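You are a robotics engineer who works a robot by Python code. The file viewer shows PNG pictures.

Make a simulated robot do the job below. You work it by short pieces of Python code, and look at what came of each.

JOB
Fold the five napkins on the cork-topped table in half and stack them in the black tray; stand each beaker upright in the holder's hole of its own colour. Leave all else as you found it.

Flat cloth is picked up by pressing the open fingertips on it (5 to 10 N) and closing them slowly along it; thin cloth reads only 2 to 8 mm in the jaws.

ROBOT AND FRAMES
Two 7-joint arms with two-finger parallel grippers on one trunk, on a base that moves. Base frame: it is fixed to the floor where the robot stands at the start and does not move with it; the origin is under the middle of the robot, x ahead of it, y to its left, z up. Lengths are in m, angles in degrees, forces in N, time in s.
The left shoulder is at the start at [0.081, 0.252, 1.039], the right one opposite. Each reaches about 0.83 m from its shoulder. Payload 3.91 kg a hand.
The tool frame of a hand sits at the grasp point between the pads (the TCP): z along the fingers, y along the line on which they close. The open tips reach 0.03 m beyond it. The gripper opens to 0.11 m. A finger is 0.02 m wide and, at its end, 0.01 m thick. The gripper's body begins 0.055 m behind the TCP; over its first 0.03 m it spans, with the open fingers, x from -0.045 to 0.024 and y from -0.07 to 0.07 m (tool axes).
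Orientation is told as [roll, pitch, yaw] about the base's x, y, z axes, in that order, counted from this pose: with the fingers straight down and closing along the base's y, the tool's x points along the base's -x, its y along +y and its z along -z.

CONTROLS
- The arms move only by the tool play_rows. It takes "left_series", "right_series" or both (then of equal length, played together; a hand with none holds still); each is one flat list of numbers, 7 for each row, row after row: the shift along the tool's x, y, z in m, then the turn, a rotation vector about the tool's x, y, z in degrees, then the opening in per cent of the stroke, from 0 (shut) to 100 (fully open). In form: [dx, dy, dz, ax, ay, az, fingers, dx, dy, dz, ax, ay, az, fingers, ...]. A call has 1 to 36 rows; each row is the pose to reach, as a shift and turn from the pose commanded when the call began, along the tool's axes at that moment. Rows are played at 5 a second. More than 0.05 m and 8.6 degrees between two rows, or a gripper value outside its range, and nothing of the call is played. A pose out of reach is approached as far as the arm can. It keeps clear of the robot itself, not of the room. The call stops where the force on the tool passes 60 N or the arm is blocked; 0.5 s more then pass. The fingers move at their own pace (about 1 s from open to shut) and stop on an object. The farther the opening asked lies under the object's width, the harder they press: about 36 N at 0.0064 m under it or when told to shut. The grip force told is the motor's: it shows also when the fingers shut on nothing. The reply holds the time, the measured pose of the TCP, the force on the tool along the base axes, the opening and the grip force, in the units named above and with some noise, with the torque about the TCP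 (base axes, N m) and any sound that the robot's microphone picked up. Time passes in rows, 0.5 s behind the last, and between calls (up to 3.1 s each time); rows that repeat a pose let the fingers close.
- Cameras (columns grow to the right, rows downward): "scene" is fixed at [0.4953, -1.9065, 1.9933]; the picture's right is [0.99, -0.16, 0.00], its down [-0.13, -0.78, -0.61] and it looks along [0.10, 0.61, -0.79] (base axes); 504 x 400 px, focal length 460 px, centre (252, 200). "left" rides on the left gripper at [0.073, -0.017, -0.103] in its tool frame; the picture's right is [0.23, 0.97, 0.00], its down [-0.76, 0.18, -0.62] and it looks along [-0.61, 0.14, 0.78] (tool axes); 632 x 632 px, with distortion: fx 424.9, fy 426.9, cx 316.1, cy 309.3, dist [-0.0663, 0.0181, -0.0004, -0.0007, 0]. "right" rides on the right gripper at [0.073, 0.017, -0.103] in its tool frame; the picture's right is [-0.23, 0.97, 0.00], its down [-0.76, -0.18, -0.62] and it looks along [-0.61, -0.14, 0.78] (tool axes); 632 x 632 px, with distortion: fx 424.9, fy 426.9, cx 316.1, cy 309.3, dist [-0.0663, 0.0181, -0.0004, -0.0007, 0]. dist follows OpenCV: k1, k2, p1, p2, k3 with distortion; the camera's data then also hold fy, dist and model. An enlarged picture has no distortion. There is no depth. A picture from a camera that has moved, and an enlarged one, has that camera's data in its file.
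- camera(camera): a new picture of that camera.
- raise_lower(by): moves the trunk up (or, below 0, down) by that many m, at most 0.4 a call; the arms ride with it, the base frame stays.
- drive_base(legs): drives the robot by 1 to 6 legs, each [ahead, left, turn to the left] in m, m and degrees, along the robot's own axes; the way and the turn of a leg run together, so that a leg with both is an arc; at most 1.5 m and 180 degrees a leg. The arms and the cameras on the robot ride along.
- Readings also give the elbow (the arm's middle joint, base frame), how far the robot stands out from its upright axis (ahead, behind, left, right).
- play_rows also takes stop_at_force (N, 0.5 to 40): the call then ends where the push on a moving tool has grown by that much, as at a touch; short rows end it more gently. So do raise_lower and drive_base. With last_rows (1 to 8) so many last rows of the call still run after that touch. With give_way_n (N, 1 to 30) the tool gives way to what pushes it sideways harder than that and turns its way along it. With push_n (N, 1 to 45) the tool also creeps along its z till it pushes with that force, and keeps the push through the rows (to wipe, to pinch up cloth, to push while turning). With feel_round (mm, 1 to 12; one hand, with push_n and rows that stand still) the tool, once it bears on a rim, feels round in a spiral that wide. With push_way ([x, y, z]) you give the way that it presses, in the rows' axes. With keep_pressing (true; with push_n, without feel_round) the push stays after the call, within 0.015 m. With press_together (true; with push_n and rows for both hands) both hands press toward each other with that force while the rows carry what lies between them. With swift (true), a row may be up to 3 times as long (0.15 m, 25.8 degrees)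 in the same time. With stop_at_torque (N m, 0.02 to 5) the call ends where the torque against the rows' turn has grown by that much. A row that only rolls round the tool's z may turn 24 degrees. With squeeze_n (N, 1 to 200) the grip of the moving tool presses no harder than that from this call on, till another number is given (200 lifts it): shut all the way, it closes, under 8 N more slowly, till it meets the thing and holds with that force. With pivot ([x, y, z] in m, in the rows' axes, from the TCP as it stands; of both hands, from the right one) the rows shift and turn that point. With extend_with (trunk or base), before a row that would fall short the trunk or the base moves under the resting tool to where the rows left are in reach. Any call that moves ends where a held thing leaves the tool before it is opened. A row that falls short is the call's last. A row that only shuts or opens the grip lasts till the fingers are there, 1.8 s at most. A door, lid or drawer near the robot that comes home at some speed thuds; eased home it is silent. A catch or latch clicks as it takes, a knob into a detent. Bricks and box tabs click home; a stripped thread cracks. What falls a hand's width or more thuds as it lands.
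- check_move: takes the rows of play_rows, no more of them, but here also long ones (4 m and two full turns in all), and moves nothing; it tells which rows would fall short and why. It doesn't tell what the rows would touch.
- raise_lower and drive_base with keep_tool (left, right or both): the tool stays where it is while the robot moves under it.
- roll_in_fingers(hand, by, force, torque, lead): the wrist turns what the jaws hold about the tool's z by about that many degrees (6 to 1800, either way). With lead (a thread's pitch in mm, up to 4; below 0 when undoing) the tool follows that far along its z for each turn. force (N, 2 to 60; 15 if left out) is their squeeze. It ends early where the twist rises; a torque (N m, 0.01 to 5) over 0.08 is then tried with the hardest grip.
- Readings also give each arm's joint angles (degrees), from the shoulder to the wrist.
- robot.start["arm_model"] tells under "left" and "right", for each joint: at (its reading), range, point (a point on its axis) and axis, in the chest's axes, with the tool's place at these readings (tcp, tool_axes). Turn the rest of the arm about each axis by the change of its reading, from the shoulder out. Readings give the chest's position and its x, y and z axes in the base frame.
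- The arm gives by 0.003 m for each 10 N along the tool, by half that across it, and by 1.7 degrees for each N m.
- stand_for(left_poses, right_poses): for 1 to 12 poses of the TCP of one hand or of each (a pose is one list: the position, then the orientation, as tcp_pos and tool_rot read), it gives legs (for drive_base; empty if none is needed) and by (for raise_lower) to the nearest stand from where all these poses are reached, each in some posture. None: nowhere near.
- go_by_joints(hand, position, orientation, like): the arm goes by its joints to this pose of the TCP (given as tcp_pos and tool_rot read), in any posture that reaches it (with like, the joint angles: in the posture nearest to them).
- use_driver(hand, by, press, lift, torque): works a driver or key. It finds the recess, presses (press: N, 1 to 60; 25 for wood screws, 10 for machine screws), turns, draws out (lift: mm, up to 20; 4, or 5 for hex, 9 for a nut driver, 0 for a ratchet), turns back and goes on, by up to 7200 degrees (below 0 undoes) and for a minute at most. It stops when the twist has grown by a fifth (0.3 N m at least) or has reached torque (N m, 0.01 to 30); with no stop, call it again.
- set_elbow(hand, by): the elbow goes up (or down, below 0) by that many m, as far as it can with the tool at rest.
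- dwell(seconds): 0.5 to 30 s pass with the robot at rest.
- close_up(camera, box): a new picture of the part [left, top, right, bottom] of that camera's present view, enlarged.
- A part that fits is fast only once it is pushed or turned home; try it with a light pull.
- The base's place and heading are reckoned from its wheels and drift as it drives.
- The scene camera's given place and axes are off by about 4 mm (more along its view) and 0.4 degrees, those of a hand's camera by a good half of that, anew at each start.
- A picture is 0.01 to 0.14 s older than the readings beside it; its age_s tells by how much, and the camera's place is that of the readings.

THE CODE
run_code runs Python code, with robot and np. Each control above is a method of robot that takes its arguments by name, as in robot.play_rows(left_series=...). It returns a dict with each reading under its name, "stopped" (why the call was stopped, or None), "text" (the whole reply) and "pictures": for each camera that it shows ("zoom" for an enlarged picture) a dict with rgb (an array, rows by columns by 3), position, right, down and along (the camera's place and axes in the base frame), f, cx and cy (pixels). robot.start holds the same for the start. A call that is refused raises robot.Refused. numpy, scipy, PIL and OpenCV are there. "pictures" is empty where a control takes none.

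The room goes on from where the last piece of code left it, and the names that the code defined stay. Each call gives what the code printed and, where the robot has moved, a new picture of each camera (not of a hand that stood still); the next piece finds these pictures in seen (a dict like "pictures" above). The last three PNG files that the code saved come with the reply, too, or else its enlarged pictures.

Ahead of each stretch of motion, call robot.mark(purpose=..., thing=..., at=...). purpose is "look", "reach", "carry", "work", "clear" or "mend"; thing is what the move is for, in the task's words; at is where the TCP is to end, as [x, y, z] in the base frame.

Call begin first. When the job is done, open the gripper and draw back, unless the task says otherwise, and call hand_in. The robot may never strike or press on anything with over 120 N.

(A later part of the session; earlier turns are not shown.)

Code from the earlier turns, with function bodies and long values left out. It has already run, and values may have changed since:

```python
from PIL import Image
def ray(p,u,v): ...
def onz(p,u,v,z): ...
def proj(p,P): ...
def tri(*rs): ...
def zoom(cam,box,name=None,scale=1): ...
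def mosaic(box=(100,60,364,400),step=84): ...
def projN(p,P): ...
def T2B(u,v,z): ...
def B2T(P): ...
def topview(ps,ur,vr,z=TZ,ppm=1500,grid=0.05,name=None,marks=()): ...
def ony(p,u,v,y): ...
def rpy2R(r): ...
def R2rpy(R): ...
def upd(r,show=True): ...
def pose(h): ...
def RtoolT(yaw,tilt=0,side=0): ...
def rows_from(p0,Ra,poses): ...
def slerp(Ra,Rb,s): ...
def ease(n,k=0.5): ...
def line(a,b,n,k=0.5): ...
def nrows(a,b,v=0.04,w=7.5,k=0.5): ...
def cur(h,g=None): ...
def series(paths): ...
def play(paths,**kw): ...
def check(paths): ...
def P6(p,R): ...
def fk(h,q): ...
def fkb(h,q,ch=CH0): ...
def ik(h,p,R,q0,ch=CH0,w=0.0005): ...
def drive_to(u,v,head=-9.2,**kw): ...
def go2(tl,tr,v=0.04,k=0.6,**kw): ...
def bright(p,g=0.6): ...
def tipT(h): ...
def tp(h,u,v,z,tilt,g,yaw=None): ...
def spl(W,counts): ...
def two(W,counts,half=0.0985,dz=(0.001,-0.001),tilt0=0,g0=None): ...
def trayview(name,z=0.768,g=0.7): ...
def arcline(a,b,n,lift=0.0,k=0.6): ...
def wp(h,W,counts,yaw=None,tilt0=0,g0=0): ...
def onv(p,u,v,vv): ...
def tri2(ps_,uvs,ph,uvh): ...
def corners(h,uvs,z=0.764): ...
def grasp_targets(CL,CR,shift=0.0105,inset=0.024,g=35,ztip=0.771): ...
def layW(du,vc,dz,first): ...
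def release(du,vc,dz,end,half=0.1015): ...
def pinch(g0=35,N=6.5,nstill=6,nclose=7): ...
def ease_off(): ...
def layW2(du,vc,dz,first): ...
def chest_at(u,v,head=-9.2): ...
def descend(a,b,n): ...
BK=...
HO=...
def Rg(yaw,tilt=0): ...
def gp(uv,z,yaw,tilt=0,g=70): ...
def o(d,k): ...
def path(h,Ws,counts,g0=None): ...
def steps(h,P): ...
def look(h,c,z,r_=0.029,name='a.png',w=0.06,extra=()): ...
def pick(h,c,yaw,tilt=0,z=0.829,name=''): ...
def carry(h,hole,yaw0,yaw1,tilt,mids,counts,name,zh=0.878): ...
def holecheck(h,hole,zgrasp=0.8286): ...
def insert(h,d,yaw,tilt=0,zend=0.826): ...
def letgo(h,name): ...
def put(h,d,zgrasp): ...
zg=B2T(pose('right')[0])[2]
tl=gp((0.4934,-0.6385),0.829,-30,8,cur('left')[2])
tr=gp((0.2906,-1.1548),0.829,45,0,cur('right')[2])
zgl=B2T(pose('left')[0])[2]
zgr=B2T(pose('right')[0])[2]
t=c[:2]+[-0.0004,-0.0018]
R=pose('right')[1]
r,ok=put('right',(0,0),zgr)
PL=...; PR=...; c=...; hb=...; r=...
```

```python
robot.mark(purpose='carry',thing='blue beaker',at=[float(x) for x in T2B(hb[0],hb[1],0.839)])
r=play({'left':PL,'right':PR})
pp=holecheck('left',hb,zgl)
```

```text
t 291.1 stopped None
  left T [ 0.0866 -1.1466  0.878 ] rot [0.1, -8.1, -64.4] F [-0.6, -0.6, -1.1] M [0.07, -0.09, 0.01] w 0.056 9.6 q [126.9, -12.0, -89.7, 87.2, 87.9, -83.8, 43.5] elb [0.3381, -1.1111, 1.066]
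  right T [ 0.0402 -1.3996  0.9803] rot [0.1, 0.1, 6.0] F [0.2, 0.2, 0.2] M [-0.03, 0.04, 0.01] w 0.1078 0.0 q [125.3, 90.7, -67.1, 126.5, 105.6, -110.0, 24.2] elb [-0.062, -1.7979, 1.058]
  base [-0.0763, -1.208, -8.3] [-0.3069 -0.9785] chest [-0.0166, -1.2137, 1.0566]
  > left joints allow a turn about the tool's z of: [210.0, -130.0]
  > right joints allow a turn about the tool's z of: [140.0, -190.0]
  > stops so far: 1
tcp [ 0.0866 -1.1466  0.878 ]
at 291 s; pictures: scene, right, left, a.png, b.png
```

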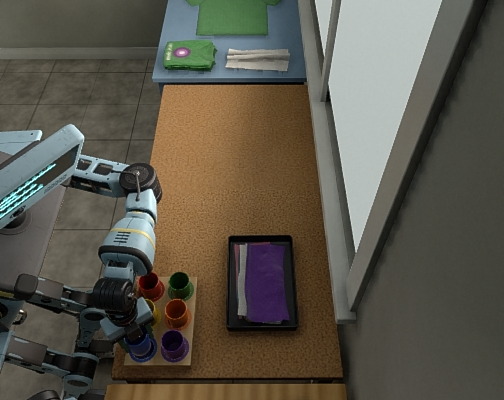

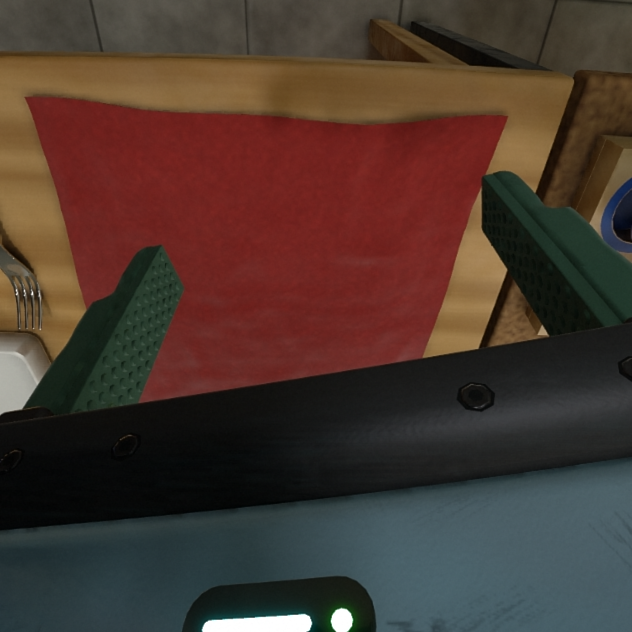

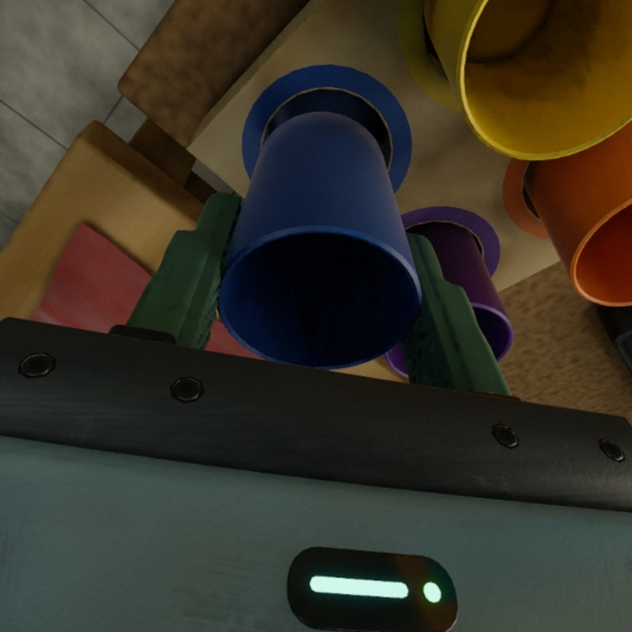

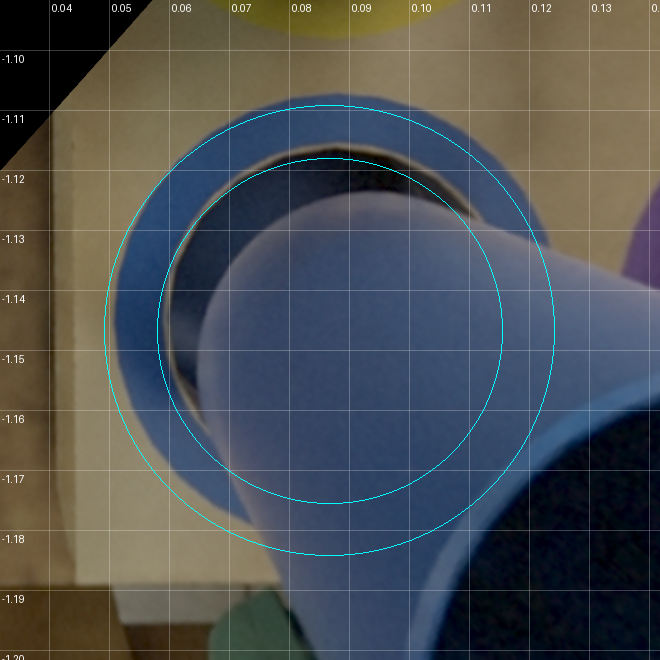

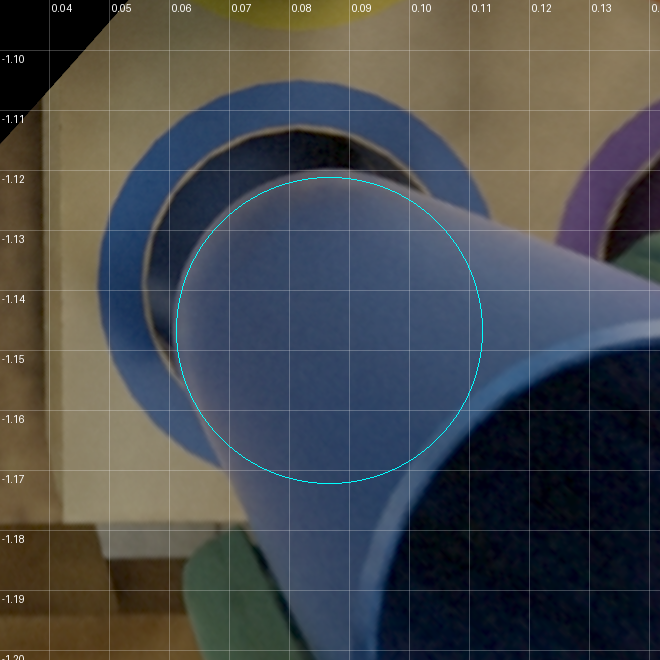

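```python
r,ok=put('left',(0.0018,0.0006),zgl); print(ok)
if ok:
    c=B2T(pose('left')[0])
    r=play({'left':letgo('left','blue')})
    PL=path('left',[gp(c[:2],0.897,-55,8,67),gp((0.085,-1.08),0.945,-52,7,75),gp((0.06,-0.82),0.975,-35,2,95),gp((0.04,-0.72),0.98,-28,0,100)],[3,3,7,5],g0=66); print(steps('left',PL))
    robot.mark(purpose='clear',thing='blue beaker',at=[float(x) for x in PL[-1][0]])
    ck=robot.check_move(**series({'left':PL})); print(ck['text'])
    if 'every row' in ck['text']: r=play({'left':PL})
zoom('scene',[115,260,225,375],'a.png',2)
zz=zoom('scene',[205,228,320,338]); Image.fromarray(bright(zz,0.75)['rgb']).resize((1008,800),Image.LANCZOS).save('b.png')
pt=trayview('c.png')
```

```text
t 293.5 stopped stopped in row 8 (left hand): the force on the tool changed by as much as was asked; the commanded pose now lies on the row's line, as far along as the tool got
  left T [ 0.0886 -1.1458  0.8398] rot [0.1, -8.1, -64.4] F [-0.7, -0.1, -0.9] M [0.02, -0.11, 0.01] w 0.056 9.9 q [123.1, -11.9, -92.9, 87.0, 84.4, -81.2, 43.6] elb [0.3379, -1.1109, 1.0428]
  right T [ 0.0402 -1.3996  0.9802] rot [0.1, 0.1, 6.0] F [0.4, 0.0, 0.1] M [-0.01, 0.05, 0.01] w 0.1078 0.0 q [125.3, 90.7, -67.1, 126.5, 105.6, -110.0, 24.2] elb [-0.062, -1.7979, 1.058]
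  base [-0.0763, -1.208, -8.3] [-0.3069 -0.9785] chest [-0.0166, -1.2136, 1.0566]
  > left joints allow a turn about the tool's z of: [210.0, -130.0]
  > stops so far: 1
  > stopped in row 8 (left hand): the force on the tool changed by as much as was asked; the commanded pose now lies on the row's line, as far along as the tool got
True
t 294.0 stopped None
  left T [ 0.0886 -1.1458  0.8397] rot [0.1, -8.1, -64.4] F [-0.8, -0.1, -1.0] M [0.01, -0.12, 0.01] w 0.0731 0.0 q [123.1, -11.9, -93.0, 87.0, 84.4, -81.2, 43.6] elb [0.3379, -1.1109, 1.0428]
  right T [ 0.0402 -1.3996  0.9802] rot [0.1, 0.1, 6.0] F [0.2, 0.0, 0.1] M [-0.01, 0.03, 0.02] w 0.1078 0.1 q [125.3, 90.7, -67.1, 126.5, 105.6, -110.0, 24.2] elb [-0.062, -1.7979, 1.058]
  base [-0.0763, -1.208, -8.3] [-0.3069 -0.9785] chest [-0.0166, -1.2137, 1.0566]
  > left joints allow a turn about the tool's z of: [210.0, -130.0]
  > stops so far: 1
(np.float64(0.04293650489406055), np.float64(2.9803510997910885))
every row is in reach
t 298.0 stopped None
  left T [ 0.0381 -0.7203  0.9806] rot [0.0, -0.1, -37.1] F [-0.5, -0.5, -0.8] M [0.07, -0.07, -0.01] w 0.1071 0.1 q [131.5, 61.6, -71.7, 135.4, 111.5, -104.7, 48.5] elb [0.255, -0.7168, 1.0818]
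  right T [ 0.04   -1.3995  0.9803] rot [0.1, 0.1, 6.0] F [0.5, 0.0, 0.3] M [-0.01, 0.07, 0.02] w 0.1078 0.1 q [125.2, 90.7, -67.1, 126.6, 105.6, -109.9, 24.2] elb [-0.0631, -1.7978, 1.0589]
  base [-0.0763, -1.208, -8.3] [-0.3069 -0.9785] chest [-0.0168, -1.2135, 1.0571]
  > left joints allow a turn about the tool's z of: [220.0, -130.0]
  > stops so far: 1
at 298 s; pictures: scene, left, a.png, b.png, c.png
```

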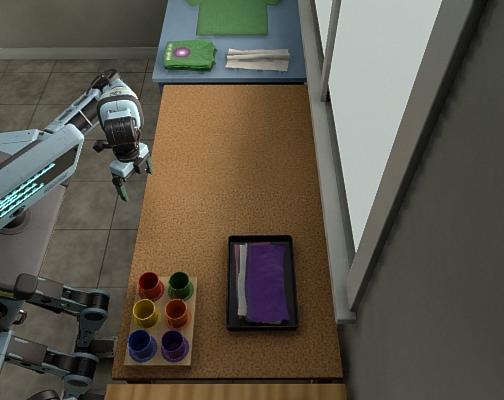

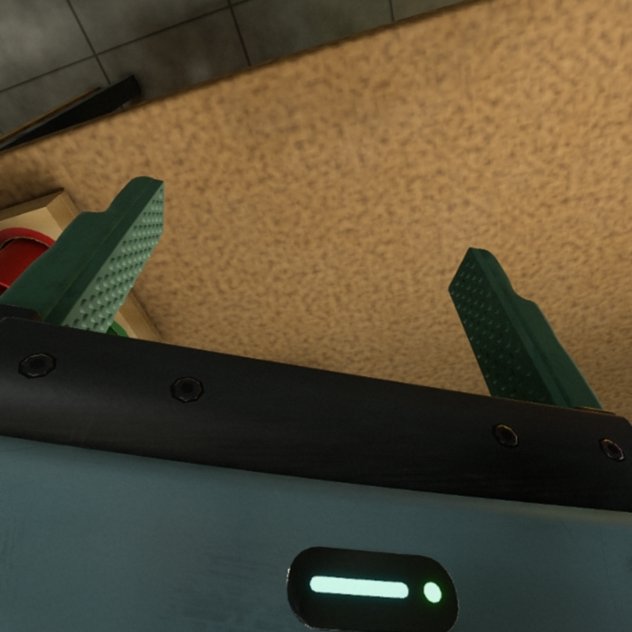

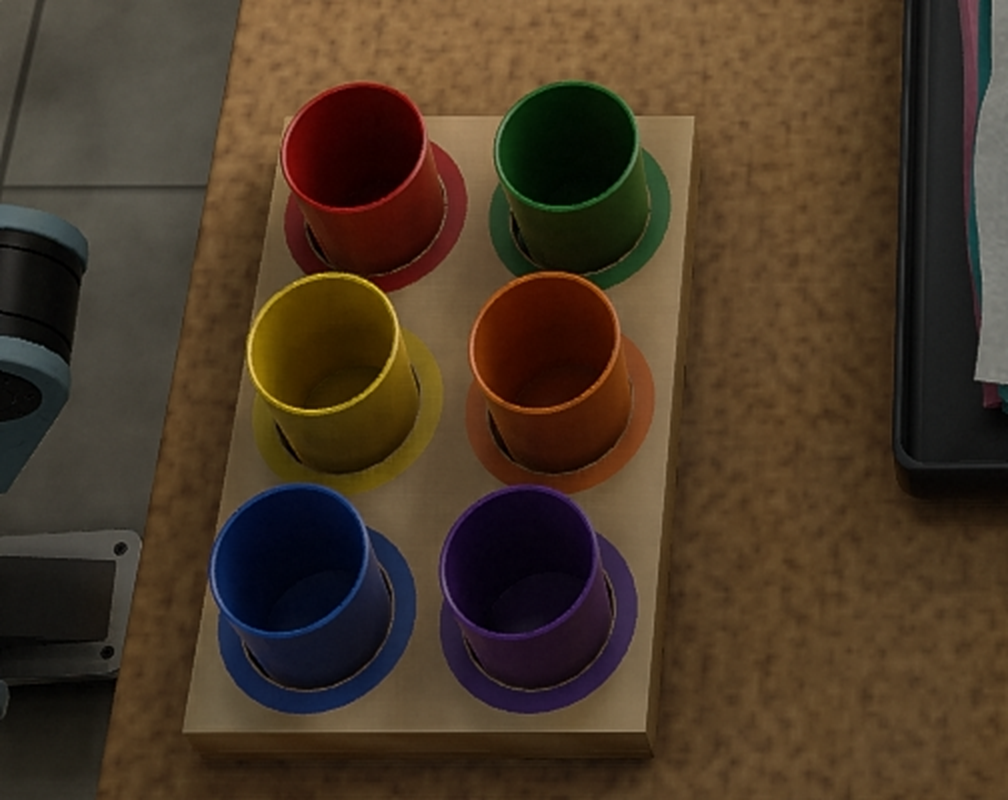

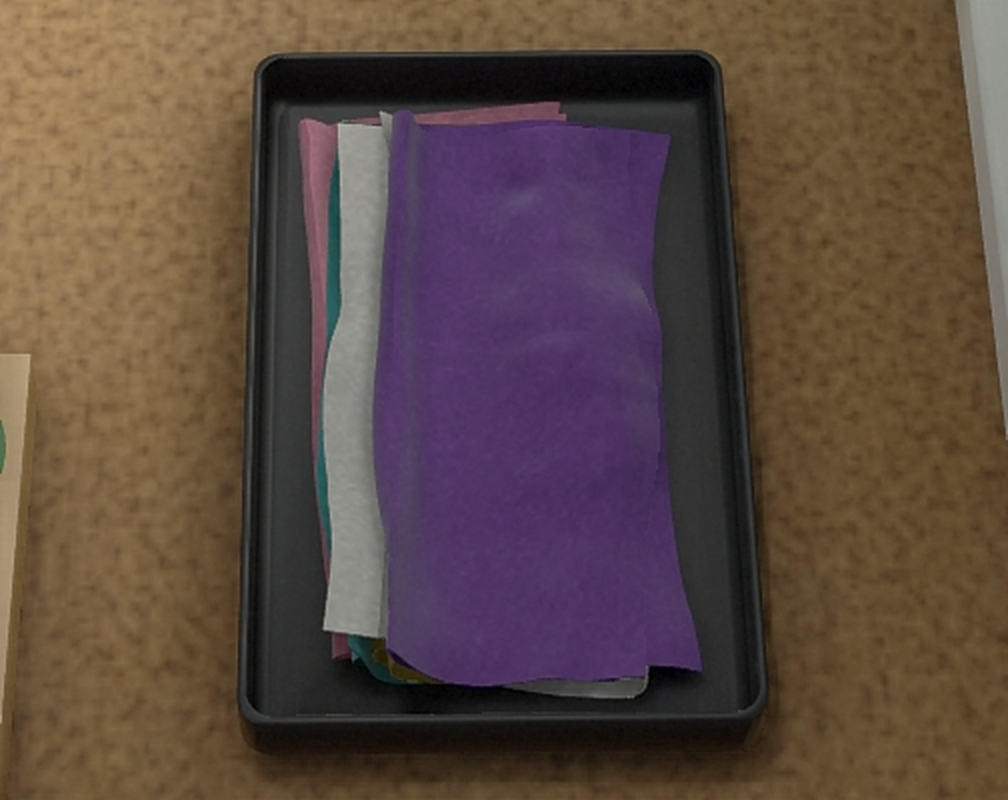

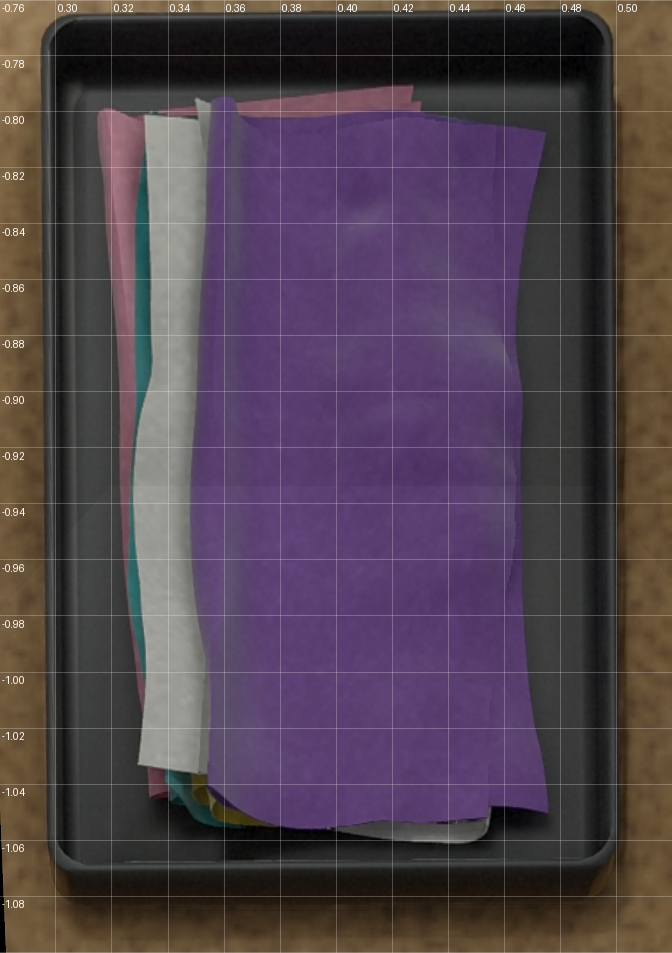

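```python
ps=[robot.close_up(camera='scene',box=b)['pictures']['zoom'] for b in ([118,262,206,332],[118,305,206,375])]
topview([bright(p) for p in ps],(0.02,0.23),(-1.20,-0.91),z=0.8445,ppm=3200,grid=0,name='a.png',marks=[(u,v,0.029) for u,v in HO.values()]);
```

```text
at 298 s; pictures: a.png
```

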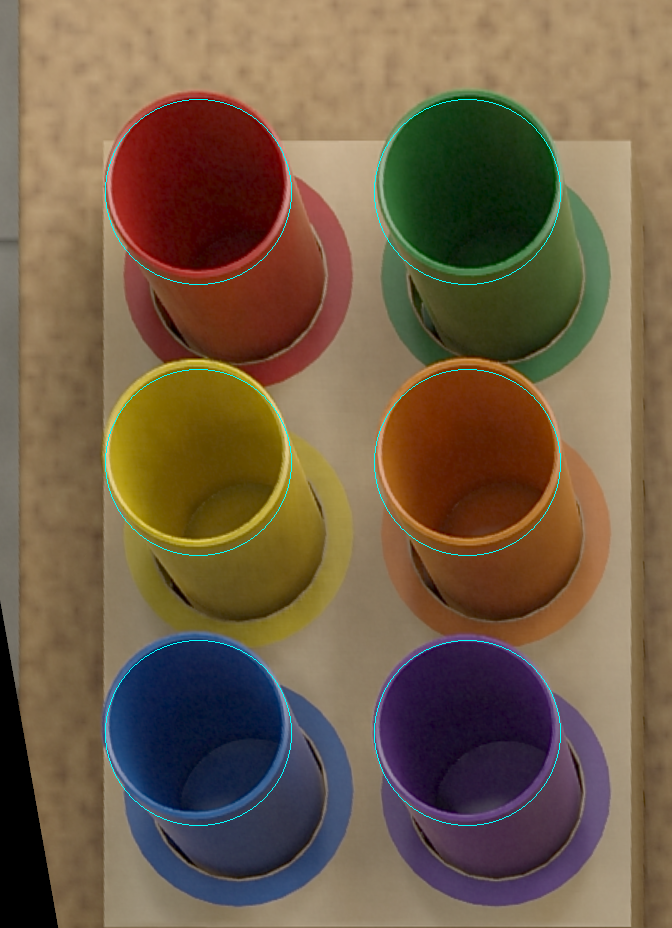

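Request:
hand_in()

```text
Handed in.
```

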